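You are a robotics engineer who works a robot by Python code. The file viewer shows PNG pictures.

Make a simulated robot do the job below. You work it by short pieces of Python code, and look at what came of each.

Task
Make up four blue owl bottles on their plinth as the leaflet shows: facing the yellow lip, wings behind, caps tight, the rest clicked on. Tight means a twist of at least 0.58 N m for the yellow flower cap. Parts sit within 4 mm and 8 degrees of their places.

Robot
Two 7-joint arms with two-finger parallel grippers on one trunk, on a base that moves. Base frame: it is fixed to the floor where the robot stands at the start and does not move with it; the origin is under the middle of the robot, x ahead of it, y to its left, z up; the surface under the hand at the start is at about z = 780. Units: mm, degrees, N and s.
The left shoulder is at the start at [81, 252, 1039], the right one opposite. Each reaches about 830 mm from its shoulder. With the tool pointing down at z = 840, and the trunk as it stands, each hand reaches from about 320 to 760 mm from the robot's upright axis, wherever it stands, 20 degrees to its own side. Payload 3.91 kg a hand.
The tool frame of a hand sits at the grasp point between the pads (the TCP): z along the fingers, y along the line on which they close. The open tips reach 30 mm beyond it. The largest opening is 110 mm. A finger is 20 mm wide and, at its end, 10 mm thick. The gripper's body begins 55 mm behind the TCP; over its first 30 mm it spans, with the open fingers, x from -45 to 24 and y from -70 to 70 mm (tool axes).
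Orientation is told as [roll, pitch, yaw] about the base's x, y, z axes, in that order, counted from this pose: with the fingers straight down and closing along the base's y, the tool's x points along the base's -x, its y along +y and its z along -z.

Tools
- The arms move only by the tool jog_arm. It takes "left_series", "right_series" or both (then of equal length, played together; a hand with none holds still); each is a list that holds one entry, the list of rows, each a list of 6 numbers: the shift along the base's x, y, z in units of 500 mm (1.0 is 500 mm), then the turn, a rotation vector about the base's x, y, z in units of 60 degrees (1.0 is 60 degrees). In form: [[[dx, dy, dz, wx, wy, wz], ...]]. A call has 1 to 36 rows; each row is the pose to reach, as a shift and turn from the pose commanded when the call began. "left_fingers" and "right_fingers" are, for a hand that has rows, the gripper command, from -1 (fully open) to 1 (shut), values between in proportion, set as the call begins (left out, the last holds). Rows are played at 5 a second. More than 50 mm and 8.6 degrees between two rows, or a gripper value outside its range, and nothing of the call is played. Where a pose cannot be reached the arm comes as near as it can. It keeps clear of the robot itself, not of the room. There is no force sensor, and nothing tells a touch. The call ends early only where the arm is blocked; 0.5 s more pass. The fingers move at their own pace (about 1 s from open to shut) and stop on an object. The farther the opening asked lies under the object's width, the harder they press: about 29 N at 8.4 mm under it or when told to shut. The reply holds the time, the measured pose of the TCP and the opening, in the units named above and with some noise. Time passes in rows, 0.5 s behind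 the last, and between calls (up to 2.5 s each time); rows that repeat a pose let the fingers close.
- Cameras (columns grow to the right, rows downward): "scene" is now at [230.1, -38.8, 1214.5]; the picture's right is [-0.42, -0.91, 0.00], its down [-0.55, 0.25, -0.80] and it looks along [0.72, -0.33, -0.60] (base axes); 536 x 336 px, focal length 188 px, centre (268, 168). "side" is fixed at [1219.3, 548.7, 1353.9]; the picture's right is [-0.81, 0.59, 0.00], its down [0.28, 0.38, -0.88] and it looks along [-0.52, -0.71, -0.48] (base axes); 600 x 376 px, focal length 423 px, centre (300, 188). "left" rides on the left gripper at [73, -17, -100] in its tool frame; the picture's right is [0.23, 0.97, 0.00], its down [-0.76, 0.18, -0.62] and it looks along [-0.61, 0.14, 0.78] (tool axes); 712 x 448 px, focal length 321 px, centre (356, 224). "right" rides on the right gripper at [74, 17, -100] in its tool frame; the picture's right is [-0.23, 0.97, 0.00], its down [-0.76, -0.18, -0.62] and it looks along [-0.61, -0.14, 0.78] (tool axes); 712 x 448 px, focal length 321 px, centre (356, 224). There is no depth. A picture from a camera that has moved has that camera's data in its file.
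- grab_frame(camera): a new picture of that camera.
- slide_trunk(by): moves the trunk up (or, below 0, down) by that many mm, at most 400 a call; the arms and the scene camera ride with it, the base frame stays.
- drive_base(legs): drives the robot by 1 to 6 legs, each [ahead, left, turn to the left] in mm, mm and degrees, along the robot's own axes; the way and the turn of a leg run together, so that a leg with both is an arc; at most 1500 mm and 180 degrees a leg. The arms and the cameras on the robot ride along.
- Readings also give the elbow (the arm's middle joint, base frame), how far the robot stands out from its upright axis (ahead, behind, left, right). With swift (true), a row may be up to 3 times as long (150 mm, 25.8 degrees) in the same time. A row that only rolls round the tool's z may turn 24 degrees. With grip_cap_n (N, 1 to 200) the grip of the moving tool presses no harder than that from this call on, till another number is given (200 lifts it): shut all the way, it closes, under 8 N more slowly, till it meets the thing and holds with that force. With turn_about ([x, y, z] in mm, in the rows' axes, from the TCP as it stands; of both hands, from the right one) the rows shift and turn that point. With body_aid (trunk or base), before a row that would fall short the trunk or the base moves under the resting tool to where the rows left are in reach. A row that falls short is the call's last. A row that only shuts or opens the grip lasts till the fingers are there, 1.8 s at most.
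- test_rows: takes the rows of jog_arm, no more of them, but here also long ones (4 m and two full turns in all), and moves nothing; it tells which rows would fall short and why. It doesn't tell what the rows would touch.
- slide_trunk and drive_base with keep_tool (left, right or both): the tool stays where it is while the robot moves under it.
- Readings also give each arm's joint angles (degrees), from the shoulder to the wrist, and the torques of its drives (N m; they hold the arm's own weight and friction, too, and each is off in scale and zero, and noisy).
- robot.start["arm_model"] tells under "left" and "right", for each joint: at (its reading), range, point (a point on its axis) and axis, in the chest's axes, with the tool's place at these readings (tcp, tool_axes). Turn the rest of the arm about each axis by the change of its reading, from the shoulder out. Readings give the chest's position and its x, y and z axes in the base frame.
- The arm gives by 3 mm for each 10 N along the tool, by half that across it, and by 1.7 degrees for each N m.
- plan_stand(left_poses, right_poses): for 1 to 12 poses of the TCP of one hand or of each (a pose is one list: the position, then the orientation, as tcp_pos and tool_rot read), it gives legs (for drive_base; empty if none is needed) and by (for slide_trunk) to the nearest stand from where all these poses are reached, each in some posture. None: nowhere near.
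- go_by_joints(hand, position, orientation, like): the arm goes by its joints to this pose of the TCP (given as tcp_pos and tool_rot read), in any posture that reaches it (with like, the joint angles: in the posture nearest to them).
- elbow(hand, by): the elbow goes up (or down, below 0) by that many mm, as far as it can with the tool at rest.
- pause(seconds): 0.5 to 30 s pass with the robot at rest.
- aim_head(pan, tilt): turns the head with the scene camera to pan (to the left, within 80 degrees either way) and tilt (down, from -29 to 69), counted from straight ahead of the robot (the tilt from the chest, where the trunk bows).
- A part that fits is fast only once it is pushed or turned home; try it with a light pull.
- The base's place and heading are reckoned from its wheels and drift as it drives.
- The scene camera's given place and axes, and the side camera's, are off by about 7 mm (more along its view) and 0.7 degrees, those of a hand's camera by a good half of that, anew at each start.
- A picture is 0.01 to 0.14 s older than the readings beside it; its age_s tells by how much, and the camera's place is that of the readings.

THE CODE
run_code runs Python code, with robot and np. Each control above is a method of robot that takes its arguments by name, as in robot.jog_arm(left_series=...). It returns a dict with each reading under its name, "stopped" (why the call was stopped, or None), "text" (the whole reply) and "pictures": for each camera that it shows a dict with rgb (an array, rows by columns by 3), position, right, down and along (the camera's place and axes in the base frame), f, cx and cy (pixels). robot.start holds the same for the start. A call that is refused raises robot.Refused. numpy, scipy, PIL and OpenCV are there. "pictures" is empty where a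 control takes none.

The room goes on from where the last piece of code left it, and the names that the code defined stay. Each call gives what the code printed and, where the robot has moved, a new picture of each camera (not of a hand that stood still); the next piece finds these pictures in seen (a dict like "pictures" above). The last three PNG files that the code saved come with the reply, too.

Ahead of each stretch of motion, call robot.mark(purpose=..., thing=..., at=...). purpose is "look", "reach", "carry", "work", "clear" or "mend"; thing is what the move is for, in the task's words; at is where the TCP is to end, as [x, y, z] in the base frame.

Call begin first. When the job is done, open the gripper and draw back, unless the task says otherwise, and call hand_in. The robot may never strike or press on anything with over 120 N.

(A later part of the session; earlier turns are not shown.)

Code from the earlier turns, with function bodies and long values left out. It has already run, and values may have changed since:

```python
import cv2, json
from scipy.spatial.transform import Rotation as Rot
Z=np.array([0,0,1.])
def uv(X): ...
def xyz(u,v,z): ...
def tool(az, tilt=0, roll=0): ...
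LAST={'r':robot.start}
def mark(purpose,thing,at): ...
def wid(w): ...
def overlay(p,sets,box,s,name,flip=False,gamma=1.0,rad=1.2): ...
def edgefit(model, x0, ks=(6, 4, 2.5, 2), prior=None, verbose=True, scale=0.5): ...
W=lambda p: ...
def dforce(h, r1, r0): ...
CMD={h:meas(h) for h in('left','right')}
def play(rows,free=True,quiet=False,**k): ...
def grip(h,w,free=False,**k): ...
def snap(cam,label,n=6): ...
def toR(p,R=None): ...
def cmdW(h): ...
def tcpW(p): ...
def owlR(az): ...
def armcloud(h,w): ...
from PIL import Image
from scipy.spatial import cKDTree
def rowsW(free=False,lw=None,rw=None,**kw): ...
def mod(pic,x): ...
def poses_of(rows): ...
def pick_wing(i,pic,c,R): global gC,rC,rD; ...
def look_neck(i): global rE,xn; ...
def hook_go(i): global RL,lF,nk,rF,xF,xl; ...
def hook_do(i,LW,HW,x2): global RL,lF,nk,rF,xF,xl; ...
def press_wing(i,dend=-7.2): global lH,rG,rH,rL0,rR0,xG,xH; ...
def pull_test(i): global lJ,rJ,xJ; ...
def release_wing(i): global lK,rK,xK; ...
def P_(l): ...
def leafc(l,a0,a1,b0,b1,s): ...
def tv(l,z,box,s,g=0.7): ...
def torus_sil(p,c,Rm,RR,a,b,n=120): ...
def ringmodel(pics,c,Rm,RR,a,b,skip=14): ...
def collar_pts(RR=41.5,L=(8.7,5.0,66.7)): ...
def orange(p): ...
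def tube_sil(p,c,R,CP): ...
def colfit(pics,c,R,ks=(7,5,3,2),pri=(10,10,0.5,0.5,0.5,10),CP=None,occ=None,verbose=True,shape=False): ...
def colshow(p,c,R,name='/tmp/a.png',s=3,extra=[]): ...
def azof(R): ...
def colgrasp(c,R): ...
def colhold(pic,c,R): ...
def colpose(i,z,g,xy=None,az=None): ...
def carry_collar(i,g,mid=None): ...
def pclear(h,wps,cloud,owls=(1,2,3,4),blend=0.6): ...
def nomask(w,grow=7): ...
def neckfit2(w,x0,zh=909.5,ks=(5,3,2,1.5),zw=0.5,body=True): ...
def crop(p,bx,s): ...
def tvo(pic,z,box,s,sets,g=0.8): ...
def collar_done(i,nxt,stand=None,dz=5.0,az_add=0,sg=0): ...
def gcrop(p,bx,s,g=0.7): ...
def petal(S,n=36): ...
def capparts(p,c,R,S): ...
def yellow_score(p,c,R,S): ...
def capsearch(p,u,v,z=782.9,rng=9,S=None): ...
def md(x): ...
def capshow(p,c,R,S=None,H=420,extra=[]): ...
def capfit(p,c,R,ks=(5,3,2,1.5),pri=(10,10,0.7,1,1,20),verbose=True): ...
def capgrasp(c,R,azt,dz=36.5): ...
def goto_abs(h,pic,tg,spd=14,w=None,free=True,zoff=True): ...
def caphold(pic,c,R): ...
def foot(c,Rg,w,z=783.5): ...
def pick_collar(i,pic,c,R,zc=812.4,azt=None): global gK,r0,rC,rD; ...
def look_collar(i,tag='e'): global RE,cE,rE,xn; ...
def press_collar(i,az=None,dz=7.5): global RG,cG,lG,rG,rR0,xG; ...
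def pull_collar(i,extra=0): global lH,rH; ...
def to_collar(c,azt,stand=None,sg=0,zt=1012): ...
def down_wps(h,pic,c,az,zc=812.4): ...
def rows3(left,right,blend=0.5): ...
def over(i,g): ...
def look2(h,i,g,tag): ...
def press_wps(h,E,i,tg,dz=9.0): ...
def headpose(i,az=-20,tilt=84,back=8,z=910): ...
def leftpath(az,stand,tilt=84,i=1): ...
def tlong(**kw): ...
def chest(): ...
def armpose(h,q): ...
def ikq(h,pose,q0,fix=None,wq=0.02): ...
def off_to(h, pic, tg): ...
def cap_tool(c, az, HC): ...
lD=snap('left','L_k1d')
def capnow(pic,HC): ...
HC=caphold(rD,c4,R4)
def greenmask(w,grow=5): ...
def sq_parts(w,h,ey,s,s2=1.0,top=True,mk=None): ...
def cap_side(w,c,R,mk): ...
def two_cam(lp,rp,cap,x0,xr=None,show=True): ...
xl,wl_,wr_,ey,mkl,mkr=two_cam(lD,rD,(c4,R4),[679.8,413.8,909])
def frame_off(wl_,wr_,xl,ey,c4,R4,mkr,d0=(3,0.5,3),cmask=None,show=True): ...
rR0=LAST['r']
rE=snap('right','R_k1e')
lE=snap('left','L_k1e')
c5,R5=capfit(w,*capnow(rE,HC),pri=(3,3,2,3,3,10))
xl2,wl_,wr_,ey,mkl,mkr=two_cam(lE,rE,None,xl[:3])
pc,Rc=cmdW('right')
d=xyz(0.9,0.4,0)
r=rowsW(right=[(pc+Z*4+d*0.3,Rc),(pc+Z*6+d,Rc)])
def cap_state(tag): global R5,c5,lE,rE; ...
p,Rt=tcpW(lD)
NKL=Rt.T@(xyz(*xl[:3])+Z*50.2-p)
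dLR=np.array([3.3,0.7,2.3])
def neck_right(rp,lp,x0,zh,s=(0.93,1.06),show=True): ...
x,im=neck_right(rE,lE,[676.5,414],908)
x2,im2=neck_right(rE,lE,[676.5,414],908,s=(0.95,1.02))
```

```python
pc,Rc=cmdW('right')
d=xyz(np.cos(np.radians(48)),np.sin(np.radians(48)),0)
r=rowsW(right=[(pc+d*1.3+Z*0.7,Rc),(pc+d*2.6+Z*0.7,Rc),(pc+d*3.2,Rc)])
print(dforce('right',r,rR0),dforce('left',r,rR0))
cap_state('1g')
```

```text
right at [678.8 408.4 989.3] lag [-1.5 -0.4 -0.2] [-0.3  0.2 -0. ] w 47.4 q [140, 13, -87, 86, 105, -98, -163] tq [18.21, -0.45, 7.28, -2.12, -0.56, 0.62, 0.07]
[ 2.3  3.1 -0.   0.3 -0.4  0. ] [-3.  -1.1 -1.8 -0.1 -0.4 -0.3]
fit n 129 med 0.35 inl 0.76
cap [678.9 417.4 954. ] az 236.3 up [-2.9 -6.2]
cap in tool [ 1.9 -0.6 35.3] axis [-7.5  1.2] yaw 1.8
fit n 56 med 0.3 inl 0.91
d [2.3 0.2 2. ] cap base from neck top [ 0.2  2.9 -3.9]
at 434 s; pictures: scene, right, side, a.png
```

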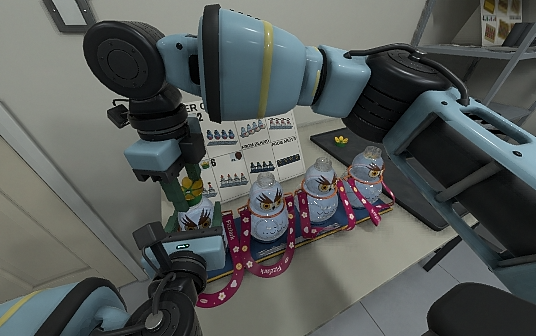

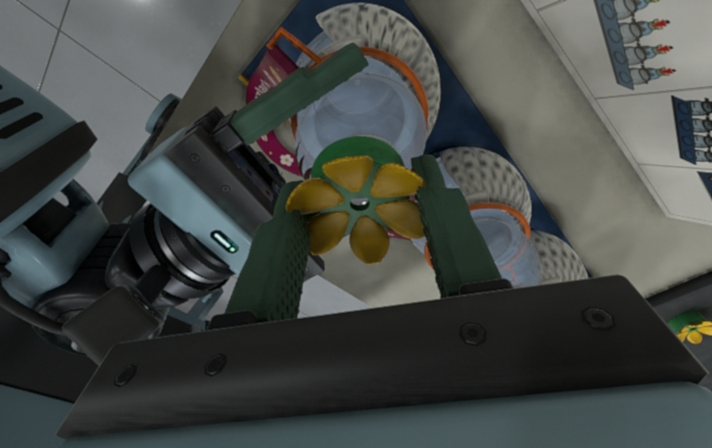

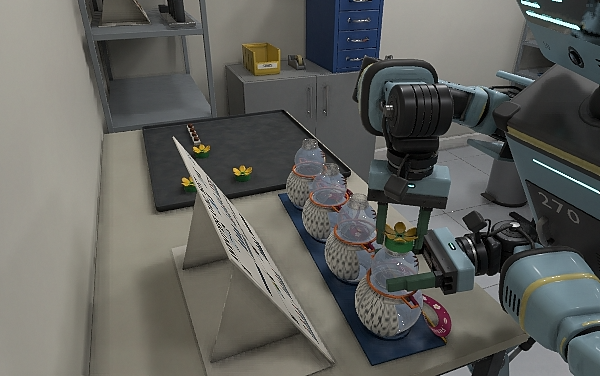

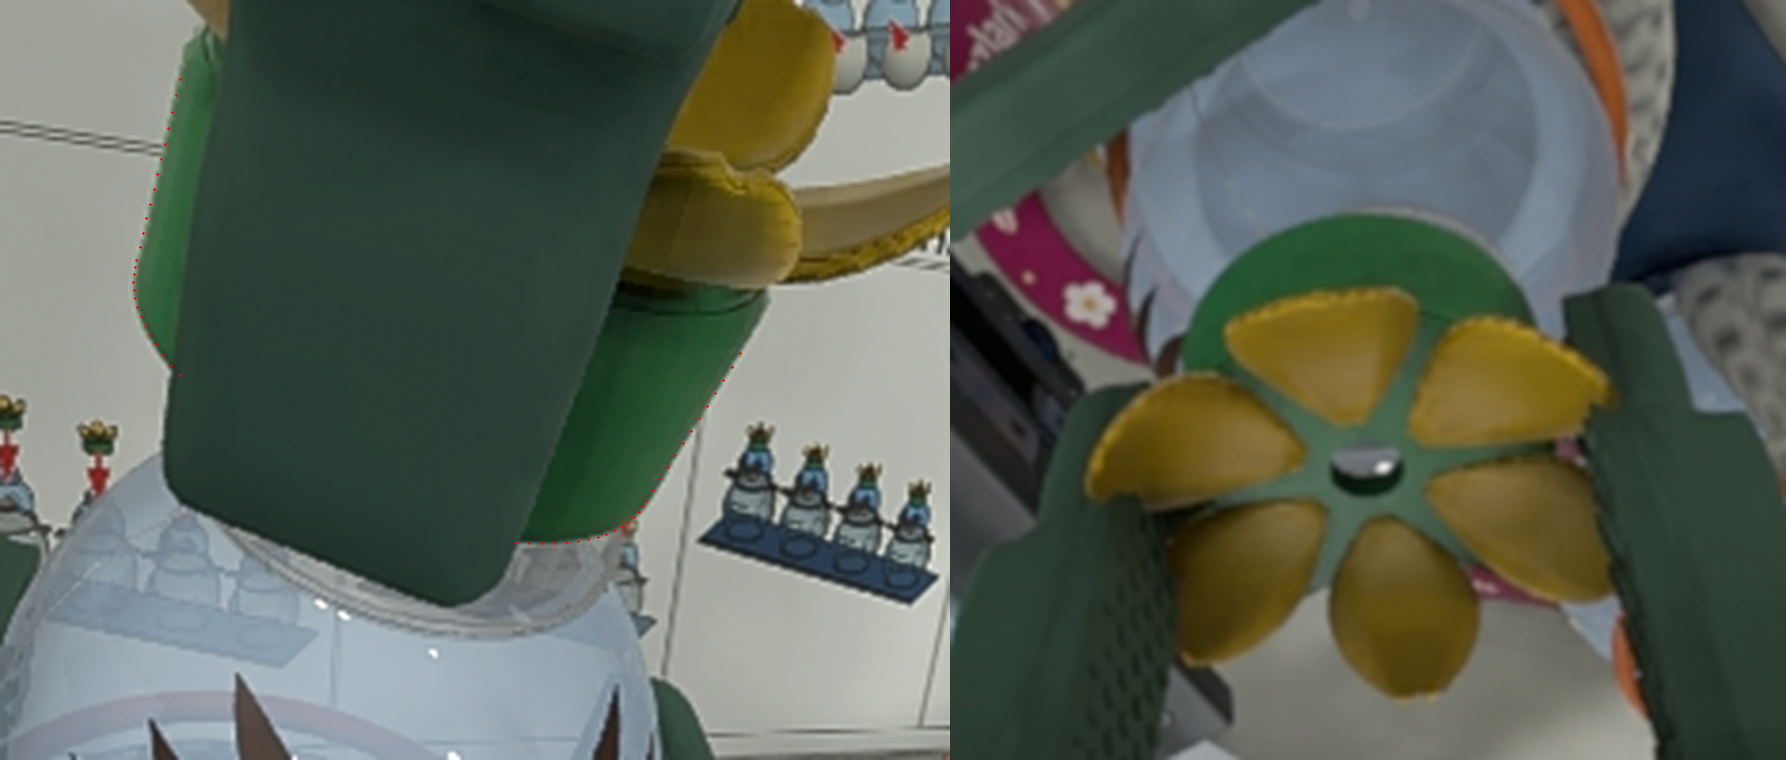

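```python
pc,Rc=cmdW('right')
d=xyz(1.0,-0.3,0)
mark('carry','yellow flower cap: set on the neck of owl bottle 1',toR(pc+d-Z*8))
r=rowsW(right=[(pc+d-Z*2.5,Rc),(pc+d-Z*5,Rc),(pc+d-Z*8,Rc)])
print(dforce('right',r,rR0),dforce('left',r,rR0))
cap_state('1h')
```

```text
right at [678.6 407.5 987.7] lag [-2.7 -1.   6.2] [-0.4  0.3  0. ] w 47.4 q [139, 13, -87, 86, 105, -98, -163] tq [12.33, -0.31, 4.11, -0.79, -1.17, 1.31, 0.16]
[  0.9   1.1 -14.2   1.2  -1.4  -0. ] [-4.8 -1.8  0.3  0.  -0.2  0.2]
fit n 130 med 0.34 inl 0.75
cap [678.7 416.3 952.3] az 236.5 up [-3.  -5.9]
cap in tool [ 1.8 -0.5 35.3] axis [-7.5  1. ] yaw 1.6
fit n 56 med 0.23 inl 0.96
d [3.1 0.8 2. ] cap base from neck top [ 0.4  2.7 -4.9]
at 435 s; pictures: scene, side, a.png
```

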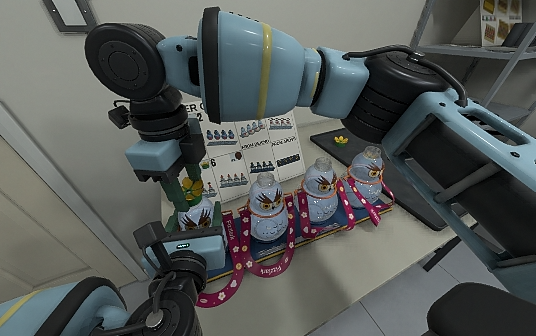

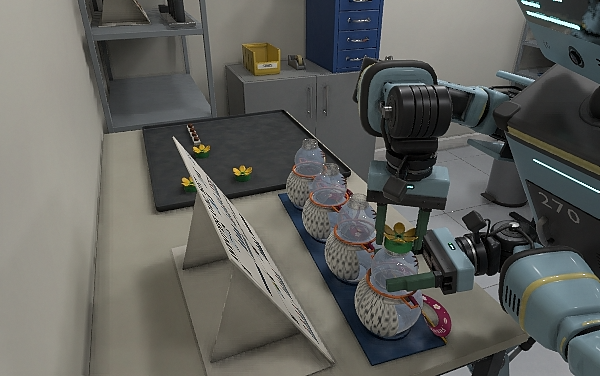

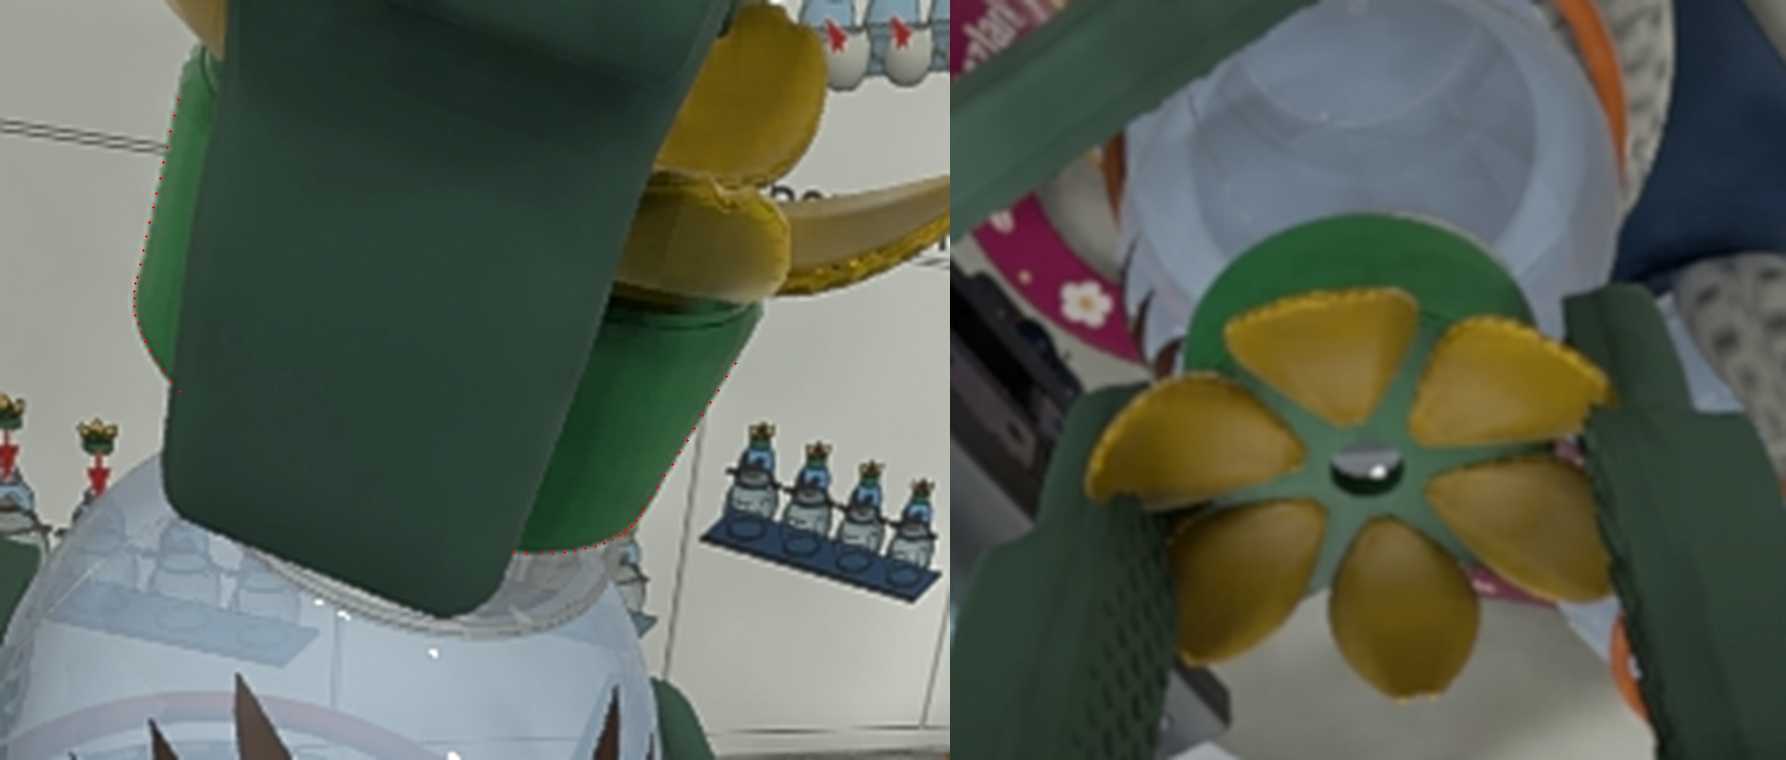

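```python
pc,Rc=cmdW('right')
mark('mend','yellow flower cap: let it settle level on the neck',toR(pc+Z*6.5))
r=rowsW(right=[(pc+Z*5.5,Rc),(pc+Z*6.5,Rc),(pc+Z*6.5,Rc)],rw=57)
print(dforce('right',r,rR0),dforce('left',r,rR0))
HC0=HC; HC=(HC[0],HC[1])
cap_state('1i')
```

```text
right at [681.6 408.9 989. ] lag [0.3 0.4 1.1] [-0.1  0.2  0. ] w 56.5 q [139, 13, -87, 85, 105, -98, -164] tq [17.98, 0.51, 6.81, -0.93, 0.15, -0.47, 0.03]
[-3.4 -2.4 -0.2  0.5 -0.5  0.1] [-0.7  0.3 -2.7 -0.2 -0.6  0. ]
fit n 158 med 0.37 inl 0.76
cap [677.2 413.7 949.8] az 237.4 up [ 0.4 -0.1]
cap in tool [-4.1 -2.2 39.2] axis [-0.4  0.7] yaw 0.7
fit n 38 med 0.13 inl 0.95
d [3.2 0.5 2.6] cap base from neck top [-0.1  0.1 -7.5]
at 436 s; pictures: scene, right, side, a.png
```

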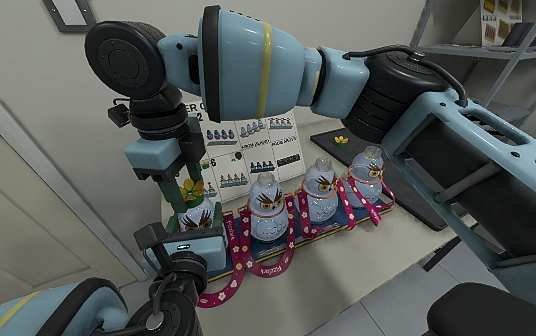

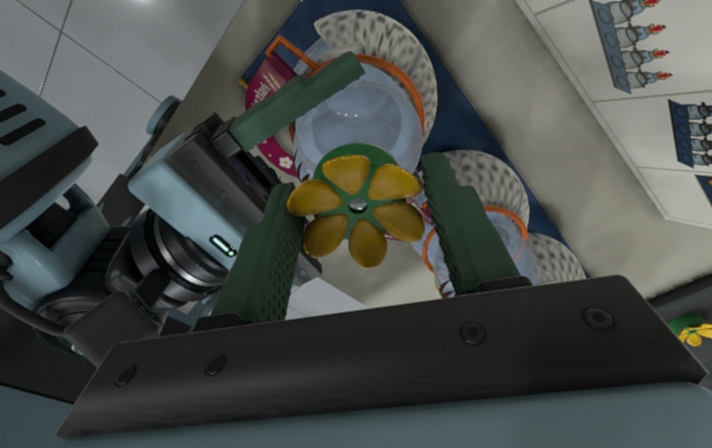

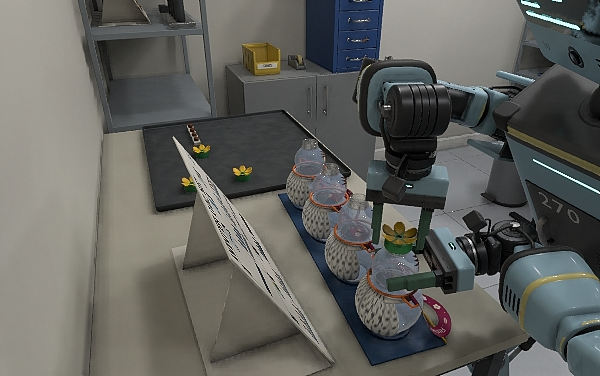

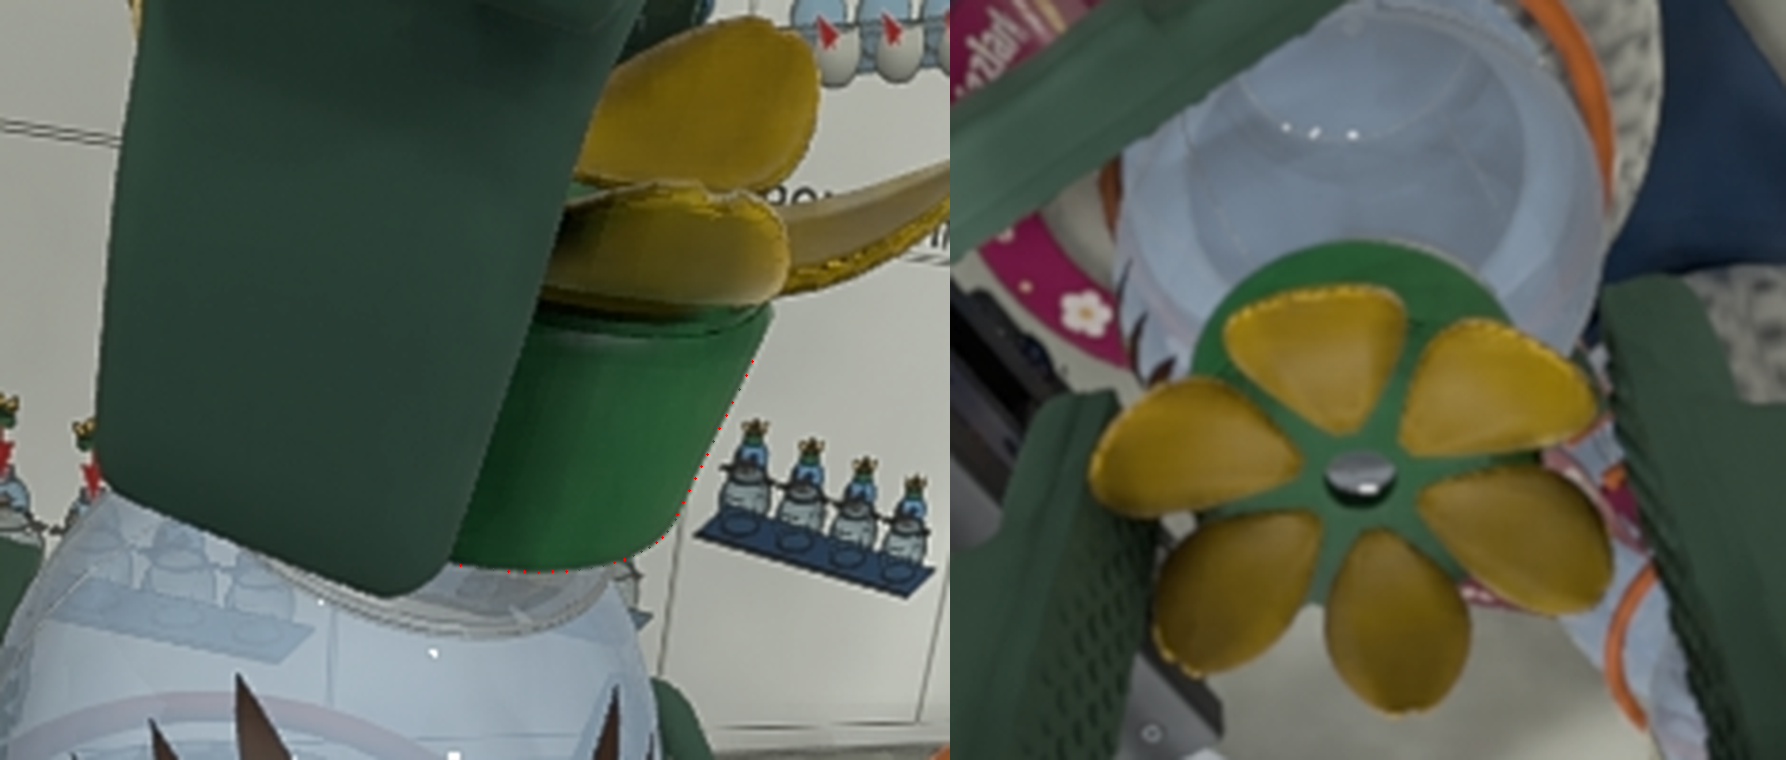

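```python
tg_=off_to('right',rE,capgrasp(c5,owlR(azof(R5)),238))
mark('reach','yellow flower cap: grip to screw it on',toR(tg_[0]))
r=rowsW(right=[tg_,tg_]); 
r=grip('right',0)
print(dforce('right',r,rR0),dforce('left',r,rR0))
HC=(np.array([0,0,36.5]),owlR(0).T@tool(0))
cap_state('1j')
```

```text
right at [677.1 405.7 986.5] lag [-0.  -0.1  1.3] [ 0.  -0.2 -0. ] w 56.5 q [140, 14, -88, 88, 106, -96, -162] tq [16.79, -0.09, 6.43, -1.7, 0.07, -0.27, 0.07]
  right at [677.6 405.5 986.6] lag [ 0.4 -0.3  1.3] [-0.  -0.3 -0.1] w 48.4 q [140, 14, -88, 88, 106, -97, -162] tq [17.71, -0.27, 6.94, -0.82, 0.23, -0.23, 0.11]
[-3.4 -0.5 -0.6  0.4 -0.5 -0. ] [ 0.3 -0.4 -1.3 -0.1 -0.2 -0. ]
fit n 138 med 0.23 inl 0.81
cap [677.5 414.3 950.3] az 237.3 up [-0.3 -0.4]
cap in tool [ 0.9 -0.8 36.3] axis [-0.2  0.4] yaw -0.1
fit n 56 med 0.22 inl 0.91
d [2.5 0.5 2.4] cap base from neck top [-0.6  0.4 -7.2]
at 438 s; pictures: scene, right, side, a.png
```

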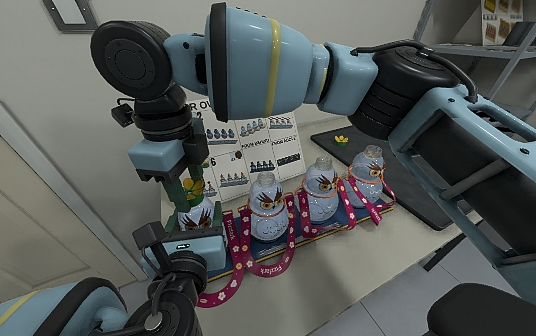

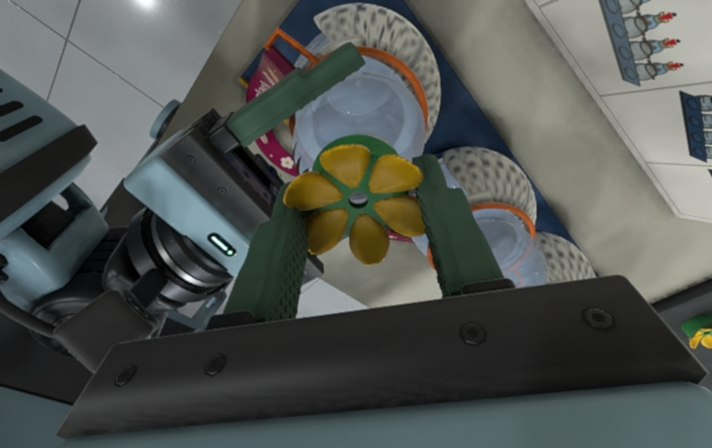

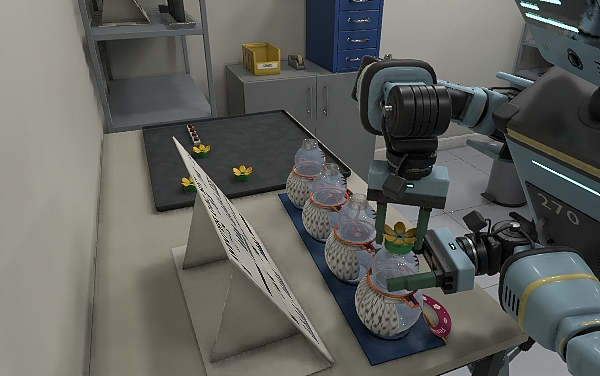

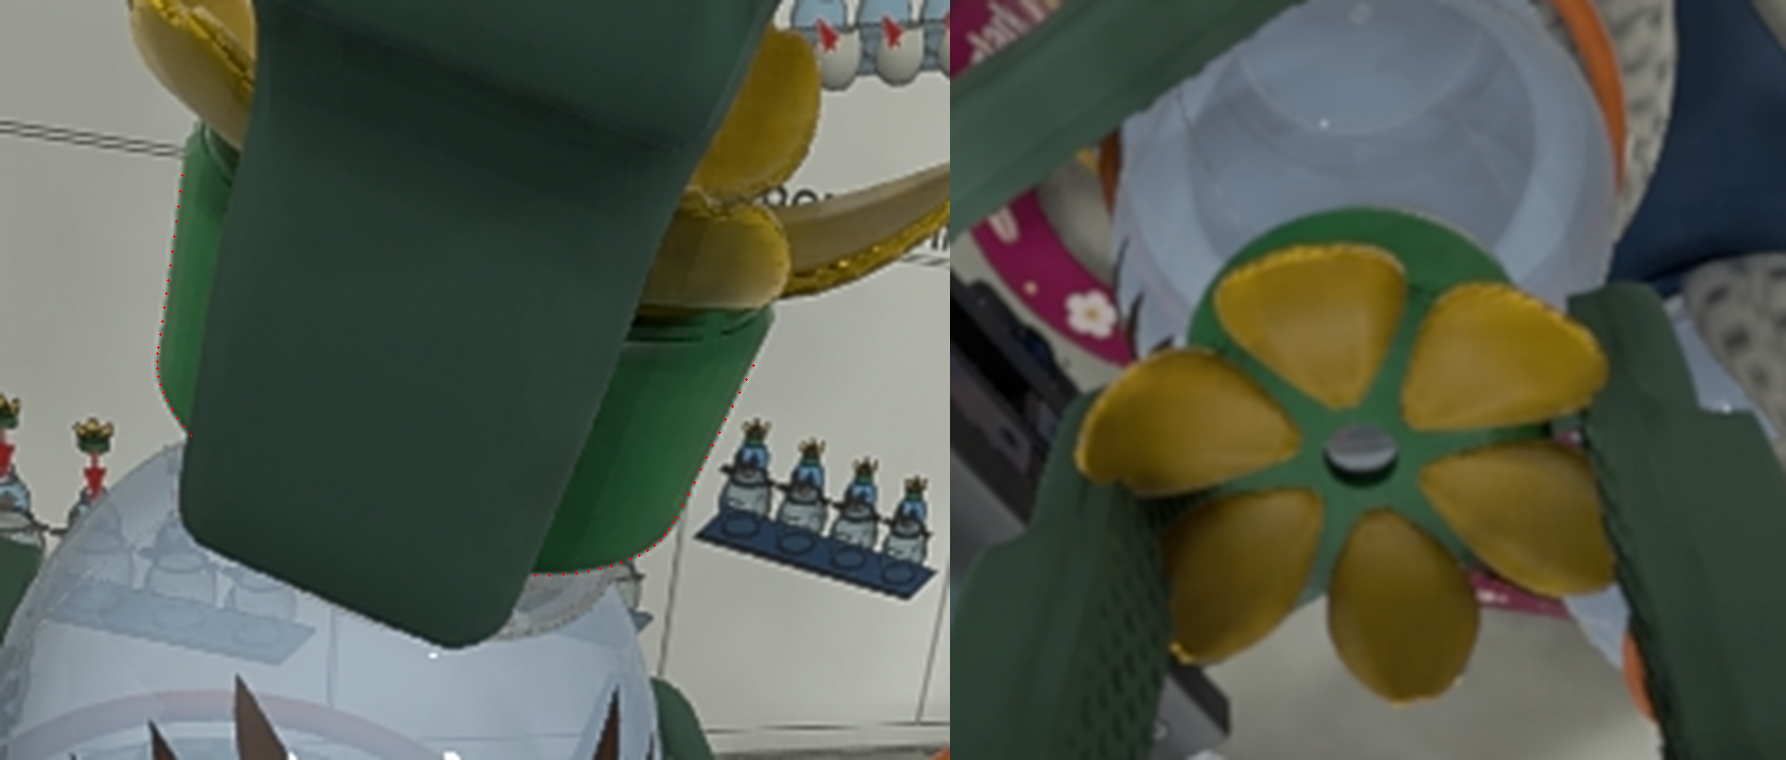

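```python
def turn_rows(ang,dz,step=20,ecc=None):
    # clockwise about the tool's z (through the cap's axis), sinking by dz
    p0,R0=CMD['right']; n=int(np.ceil(abs(ang)/step)); ax=R0[:,2]; e=R0@np.r_[ECC if ecc is None else ecc,0]; out=[]
    for k in range(1,n+1):
        a=ang*k/n; Rn=Rot.from_rotvec(ax*np.radians(a)).as_matrix(); s=e-Rn@e+ax*dz*k/n
        out.append([float(t) for t in np.r_[s/500,ax*a/60]])
    return {'right_series':[out]}
ECC=np.array([0.7,-0.5])
rows=turn_rows(325,3); 
P=poses_of(rows); cl=armcloud('left',66); cr=armcloud('right',48); pl,Rl=cmdW('left'); T_=cKDTree(pl+cl@Rl.T)
print([int(T_.query(b[0]+cr@b[1].T)[0].min()) for b in P['right']]); print(robot.test_rows(**rows)['text'])
rT0=LAST['r']; TOT=0
def turn(ang,dz,step=20):
    global TOT
    r=play(turn_rows(ang,dz,step),free=False); TOT+=ang
    print('total',TOT,'tq7',r['right_joint torques'][6],'R',dforce('right',r,rT0),'L',dforce('left',r,rT0),'w',r['left_gripper_width'],r['right_gripper_width'])
    return r
mark('work','yellow flower cap: screw on',CMD['right'][0]-Z*3)
try: r=turn(180,3.0)
except robot.Refused as e: print('REF',e)
cap_state('1k')
```

```text
[25, 32, 32, 33, 32, 28, 25, 23, 23, 23, 26, 31, 31, 31, 31, 26, 22]
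every row is in reach
  right at [679.1 408.6 983.5] lag [1.9 1.2 1.3] [ 0.4 -0.2 -0.2] w 48.4 q [153, 12, -106, 87, 119, -83, 12] tq [14.44, 1.56, 5.26, -1.82, 0.85, -1.41, 0.15]
total 180 tq7 0.15 R [ 4.4 -3.2 -1.7 -0.1  1.8 -0. ] L [-1.4  4.8  2.  -0.1  0.3  0. ] w 66.2 48.4
fit n 139 med 0.25 inl 0.8
cap [679.5 415.4 946.6] az 57.1 up [-1.   0.5]
cap in tool [ 0.7 -1.  36.9] axis [-0.4  0.9] yaw -0.1
fit n 37 med 0.1 inl 0.97
d [ 2.9 -4.6  1.7] cap base from neck top [  2.7  -2.2 -11.3]
at 440 s; pictures: scene, right, left, side, a.png
```

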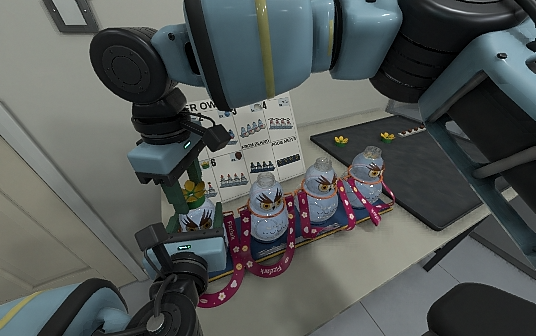

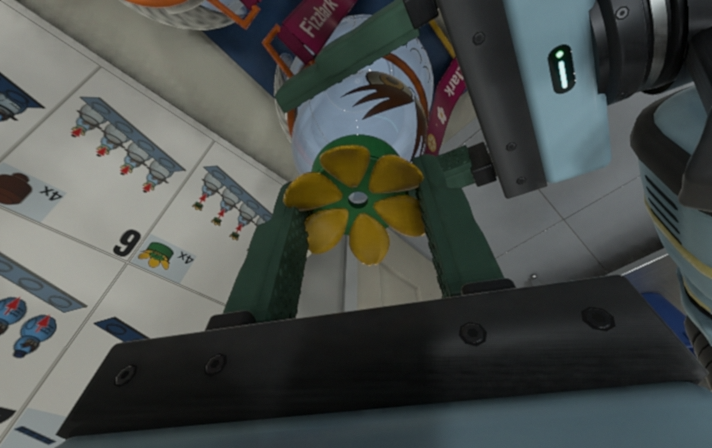

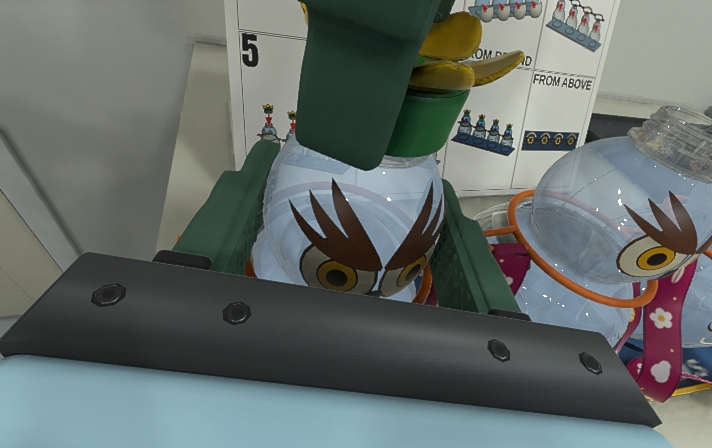

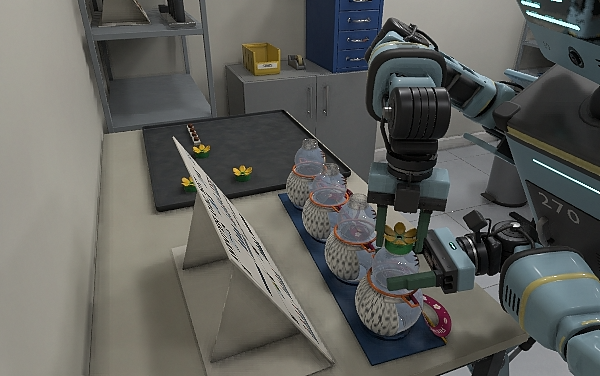

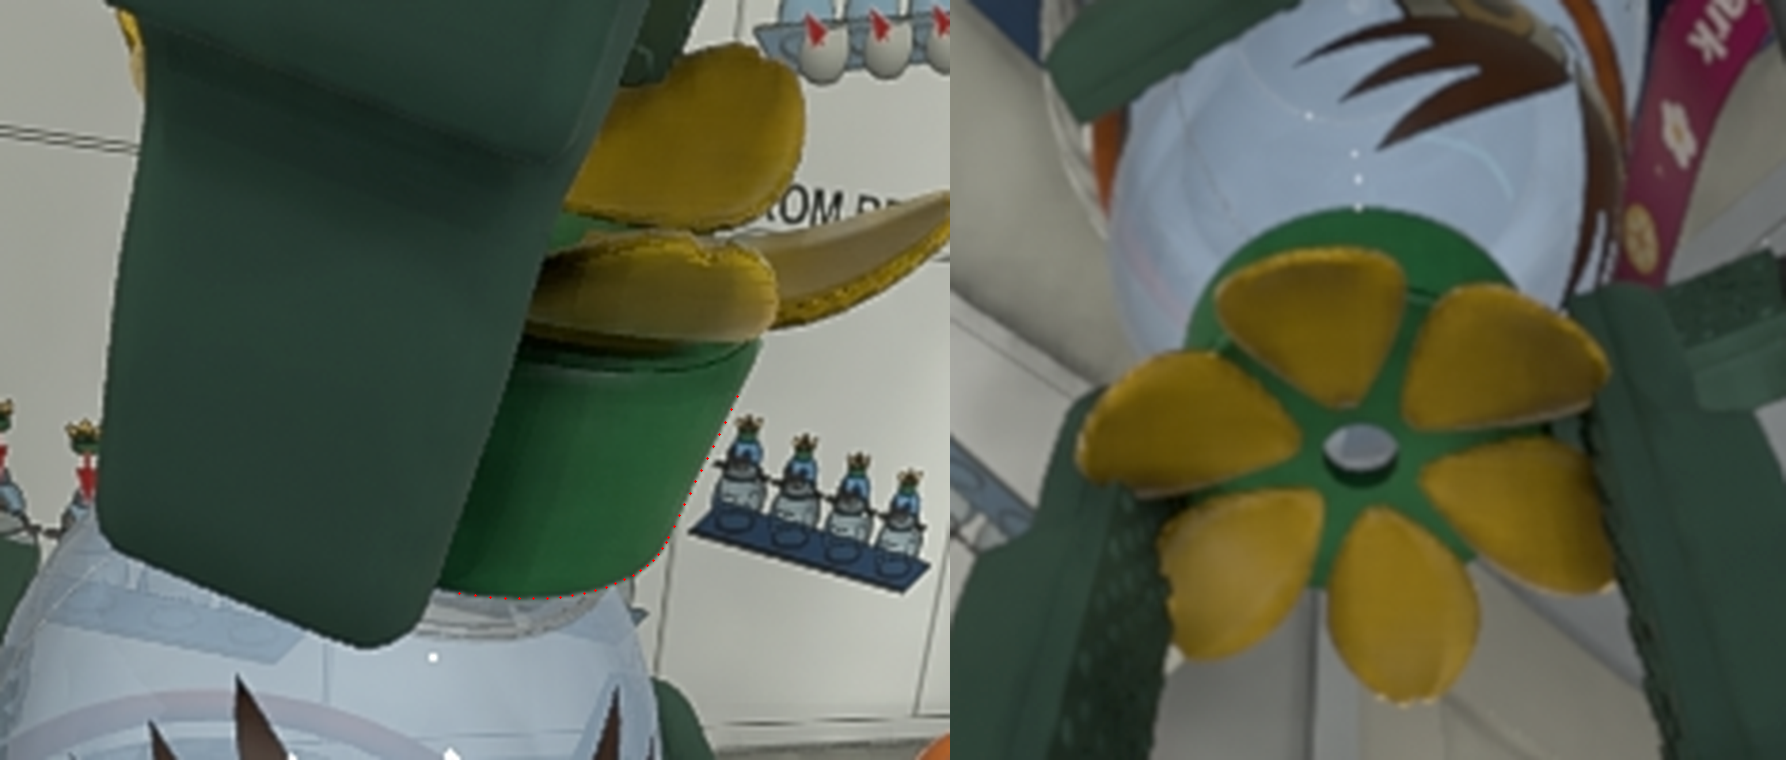

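```python
def turn(ang,dz,step=20,side=(0,0)):
    global TOT
    rows=turn_rows(ang,dz,step); s=(toR(xyz(side[0],side[1],0))-toR(np.zeros(3)))/500; n=len(rows['right_series'][0])
    for k,a in enumerate(rows['right_series'][0]):
        for j in range(3): a[j]+=float(s[j]*(k+1)/n)
    r=play(rows,free=False); TOT+=ang
    print('total',TOT,'tq7',r['right_joint torques'][6],'R',dforce('right',r,rT0),'L',dforce('left',r,rT0),'w',r['left_gripper_width'],r['right_gripper_width'])
    return r
r=turn(70,0.8,side=(-0.6,1.0))
if r['right_joint torques'][6]<0.25: r=turn(40,0.45)
if r['right_joint torques'][6]<0.25: r=turn(35,0.4)
cap_state('1l')
```

```text
right at [678.2 407.3 983.8] lag [ 0.8 -0.6  2.4] [-0.3 -0.2 -0.2] w 48.4 q [154, 12, -107, 87, 120, -83, 82] tq [15.95, -0.19, 6.14, -0.63, 1.66, -0.3, 0.2]
total 250 tq7 0.2 R [-0.2 -0.3 -1.8  0.5  1.2 -0.1] L [ 4.4  0.5  0.3 -0.1  0.  -0.1] w 66.4 48.4
  right at [678.1 406.  983.2] lag [ 0.7 -1.4  2.2] [-0.4 -0.3 -0.1] w 48.4 q [155, 12, -108, 87, 121, -82, 122] tq [15.28, -0.73, 6.51, -2.73, 0.85, 0.09, 0.07]
total 290 tq7 0.07 R [ 8.4  4.9 -1.1 -0.4  2.   0. ] L [ 1.5 -0.3  1.9  0.1  0.4  0. ] w 66.4 48.4
  right at [677.9 406.4 982.8] lag [ 0.8 -0.5  2.2] [-0.2 -0.2 -0.2] w 48.4 q [155, 12, -109, 88, 121, -81, 157] tq [14.75, -0.84, 6.11, -1.31, 1.0, 0.21, 0.14]
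total 325 tq7 0.14 R [ 4.1  3.  -3.9  0.1  1.3 -0. ] L [ 1.1  0.8  2.3  0.1  0.4 -0.5] w 66.4 48.4
fit n 146 med 0.22 inl 0.81
cap [676.9 414.5 946.2] az 272.6 up [-0.1  0.8]
cap in tool [ 0.6 -0.9 36.6] axis [0.6 0.3] yaw -0.6
fit n 46 med 0.12 inl 0.96
d [1.8 1.7 2.3] cap base from neck top [ -0.6   0.2 -11. ]
at 443 s; pictures: scene, right, left, side, a.png
```

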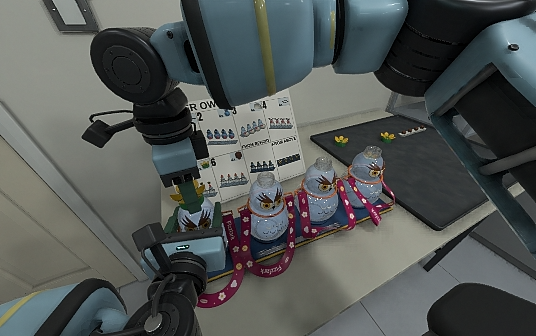

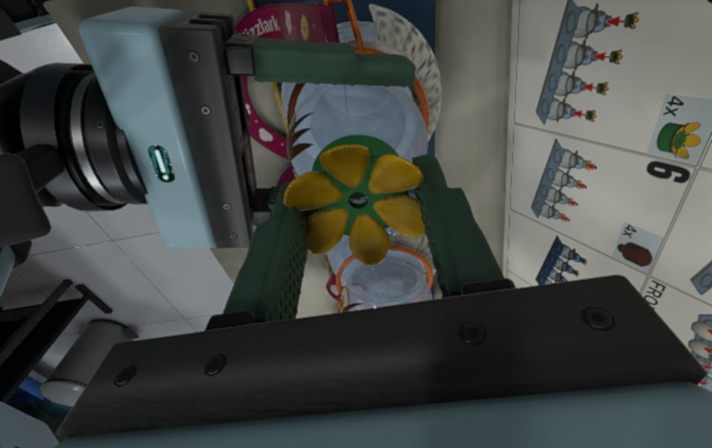

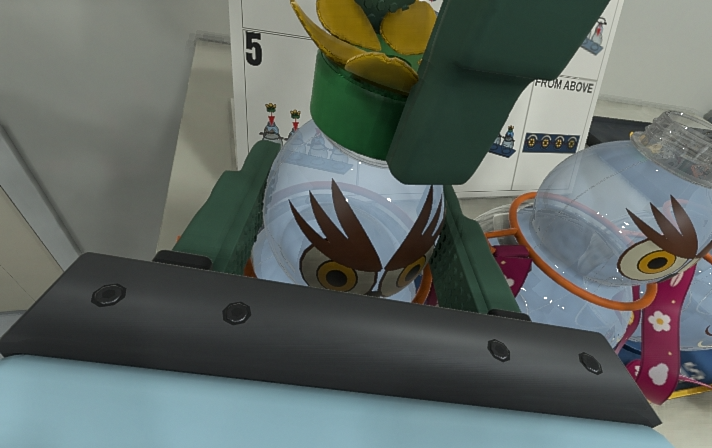

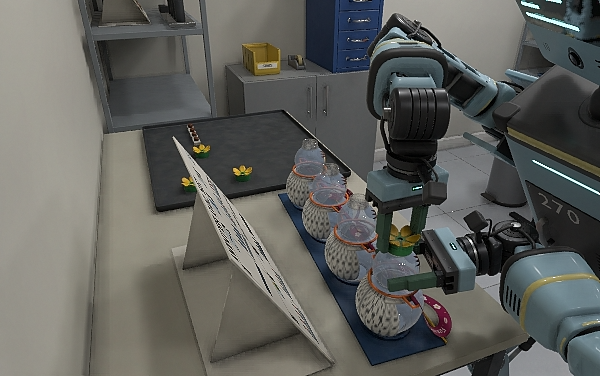

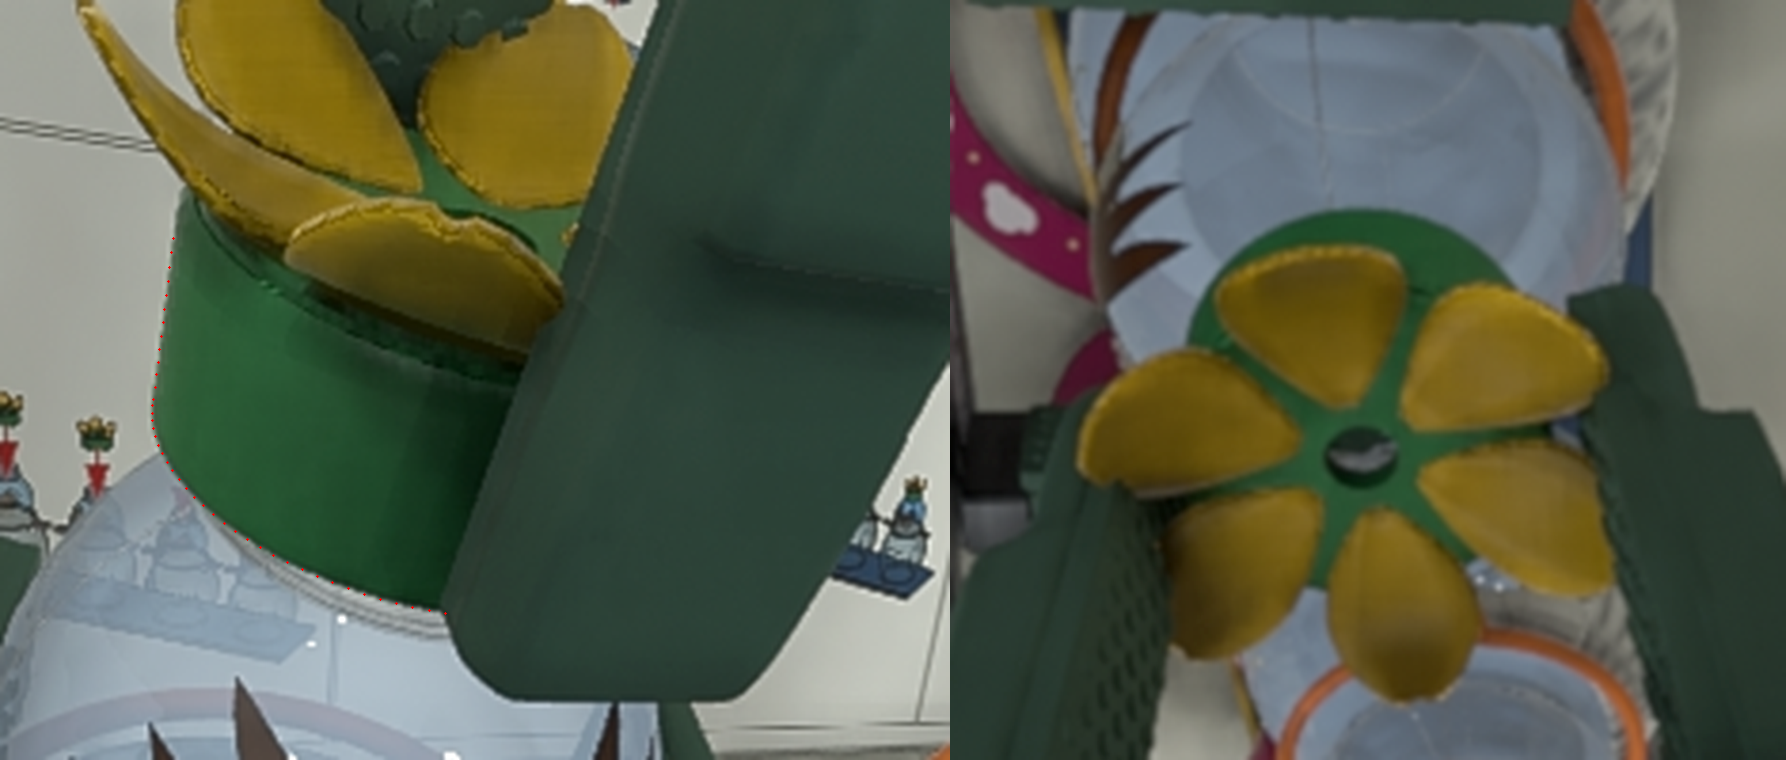

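```python
def wind_back(ang,up=1.5,w=68):
    rows=turn_rows(-ang,-up,22); rows['right_series'][0]=[[0.]*6]+rows['right_series'][0]
    return play(rows,free=False,right_fingers=wid(w))
mark('work','yellow flower cap: grip anew to turn further',CMD['right'][0])
r=wind_back(240)
cap_state('1m')
```

```text
right at [675.1 407.6 982.5] lag [-0.6  0.1  0.4] [-0.1  0.   0.1] w 67.7 q [137, 14, -84, 88, 103, -99, -76] tq [16.98, 0.37, 6.56, -0.53, 0.14, -0.45, 0.07]
fit n 168 med 0.31 inl 0.88
cap [676.2 416.2 946.4] az 152.7 up [-0.2  0.1]
cap in tool [ 0.6 -1.5 36.1] axis [-0.1 -0.1] yaw -0.2
fit n 79 med 0.12 inl 0.99
d [ 3.7 -1.6  2.8] cap base from neck top [ -0.9   0.4 -10.8]
at 446 s; pictures: scene, right, side, a.png
```

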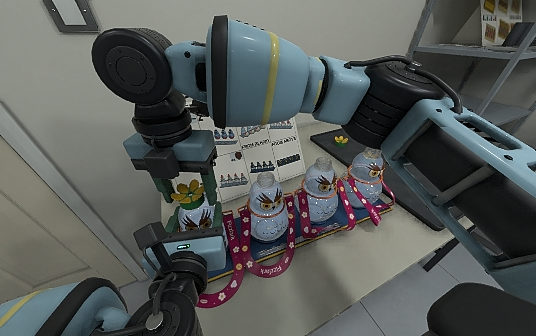

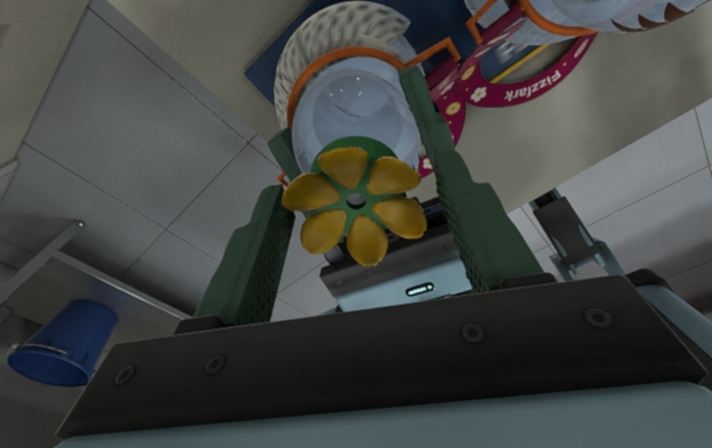

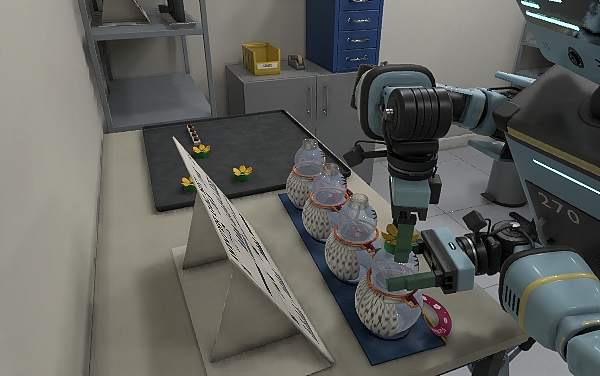

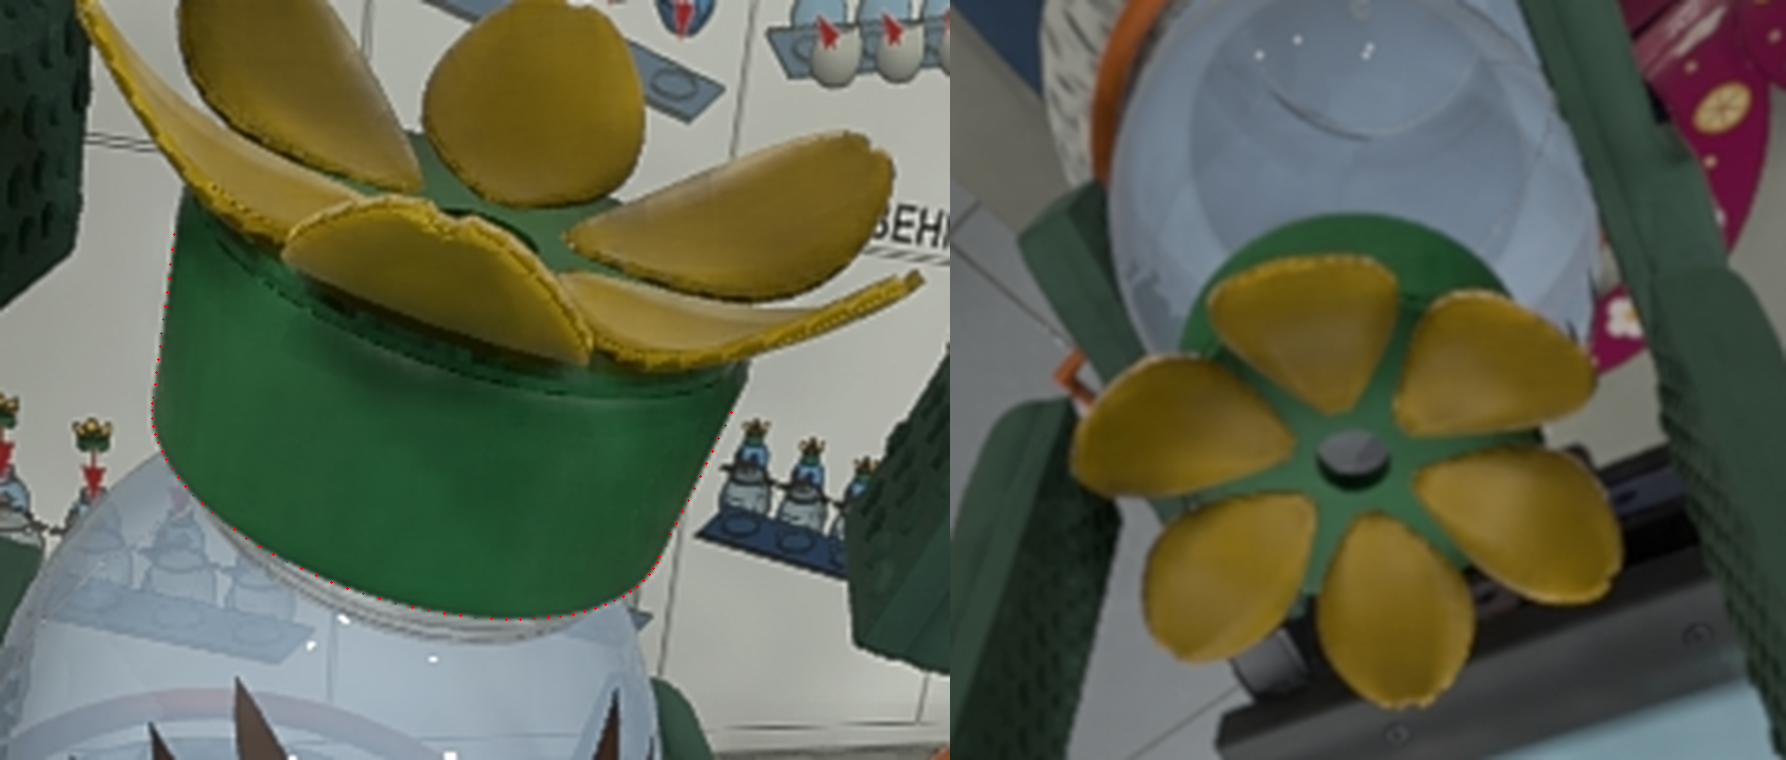

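```python
ECC=np.array([1.4,-1.1])
R0=CMD['right'][1]
mark('work','yellow flower cap: screw tight',CMD['right'][0])
r=play({'right_series':[[[float(t) for t in R0@np.array([0.3,-1.1,0])/500]+[0,0,0]]*3]},free=False,right_fingers=1)
r=turn(30,1.0)
while r['right_joint torques'][6]<0.28 and TOT<325+220: r=turn(24,0.27,step=24)
cap_state('1n')
```

```text
right at [677.  408.3 983.7] lag [ 0.5 -0.   1.6] [-0.1  0.   0.2] w 47.8 q [137, 14, -84, 87, 103, -99, -77] tq [17.93, -0.2, 6.8, -0.42, 0.09, -0.44, 0.03]
  right at [677.  409.1 982.6] lag [ 0.4 -0.2  1.5] [-0.  -0.3 -0.1] w 47.8 q [138, 14, -86, 88, 104, -97, -46] tq [16.05, -0.44, 5.83, -0.64, 0.44, -0.76, 0.2]
total 355 tq7 0.2 R [-0.5 -0.5 -2.6 -0.3  0.3 -0.1] L [-1.8  2.4 -1.  -0.1 -0.2  0.1] w 66.4 47.8
  right at [676.8 410.  982.5] lag [-0.1  0.2  1.7] [ 0.1 -0.3 -0.2] w 47.8 q [141, 14, -89, 87, 106, -95, -23] tq [16.18, -1.01, 5.72, -0.35, 0.63, -0.75, 0.14]
total 379 tq7 0.14 R [-1.   0.3 -2.6 -0.4  0.3 -0. ] L [-2.7  3.4  0.5 -0.  -0.2 -0.3] w 66.4 47.8
  right at [678.2 409.4 982.6] lag [ 0.6 -0.9  2.1] [-0.  -0.4 -0.3] w 47.8 q [142, 14, -91, 87, 107, -94, 0] tq [15.14, -1.56, 5.83, -0.64, 1.15, -0.55, 0.17]
total 403 tq7 0.17 R [ 0.2  2.2 -3.1 -0.4  1.  -0.1] L [ 0.6  1.3  1.1  0.1  0.3 -0.3] w 66.4 47.8
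  right at [678.9 409.2 982.8] lag [ 0.6 -1.2  2.5] [-0.4 -0.7 -0.2] w 48.0 q [144, 14, -93, 87, 108, -92, 24] tq [15.43, -2.42, 5.97, -0.36, 1.38, 0.39, 0.31]
total 427 tq7 0.31 R [-0.4  4.8 -4.2 -0.   0.8 -0.2] L [ 0.3  1.5  0.8 -0.  -0.1 -0.4] w 66.4 48.0
fit n 141 med 0.29 inl 0.76
cap [679.7 416.4 945. ] az 49.6 up [-0.5  1.3]
cap in tool [-0.1 -0.6 37.8] axis [-1.   0.3] yaw 0.5
fit n 5 med 0.13 inl 1.0
d [3.5 1.  2.3] cap base from neck top [  3.5   3.3 -12.4]
at 450 s; pictures: scene, right, side, a.png
```

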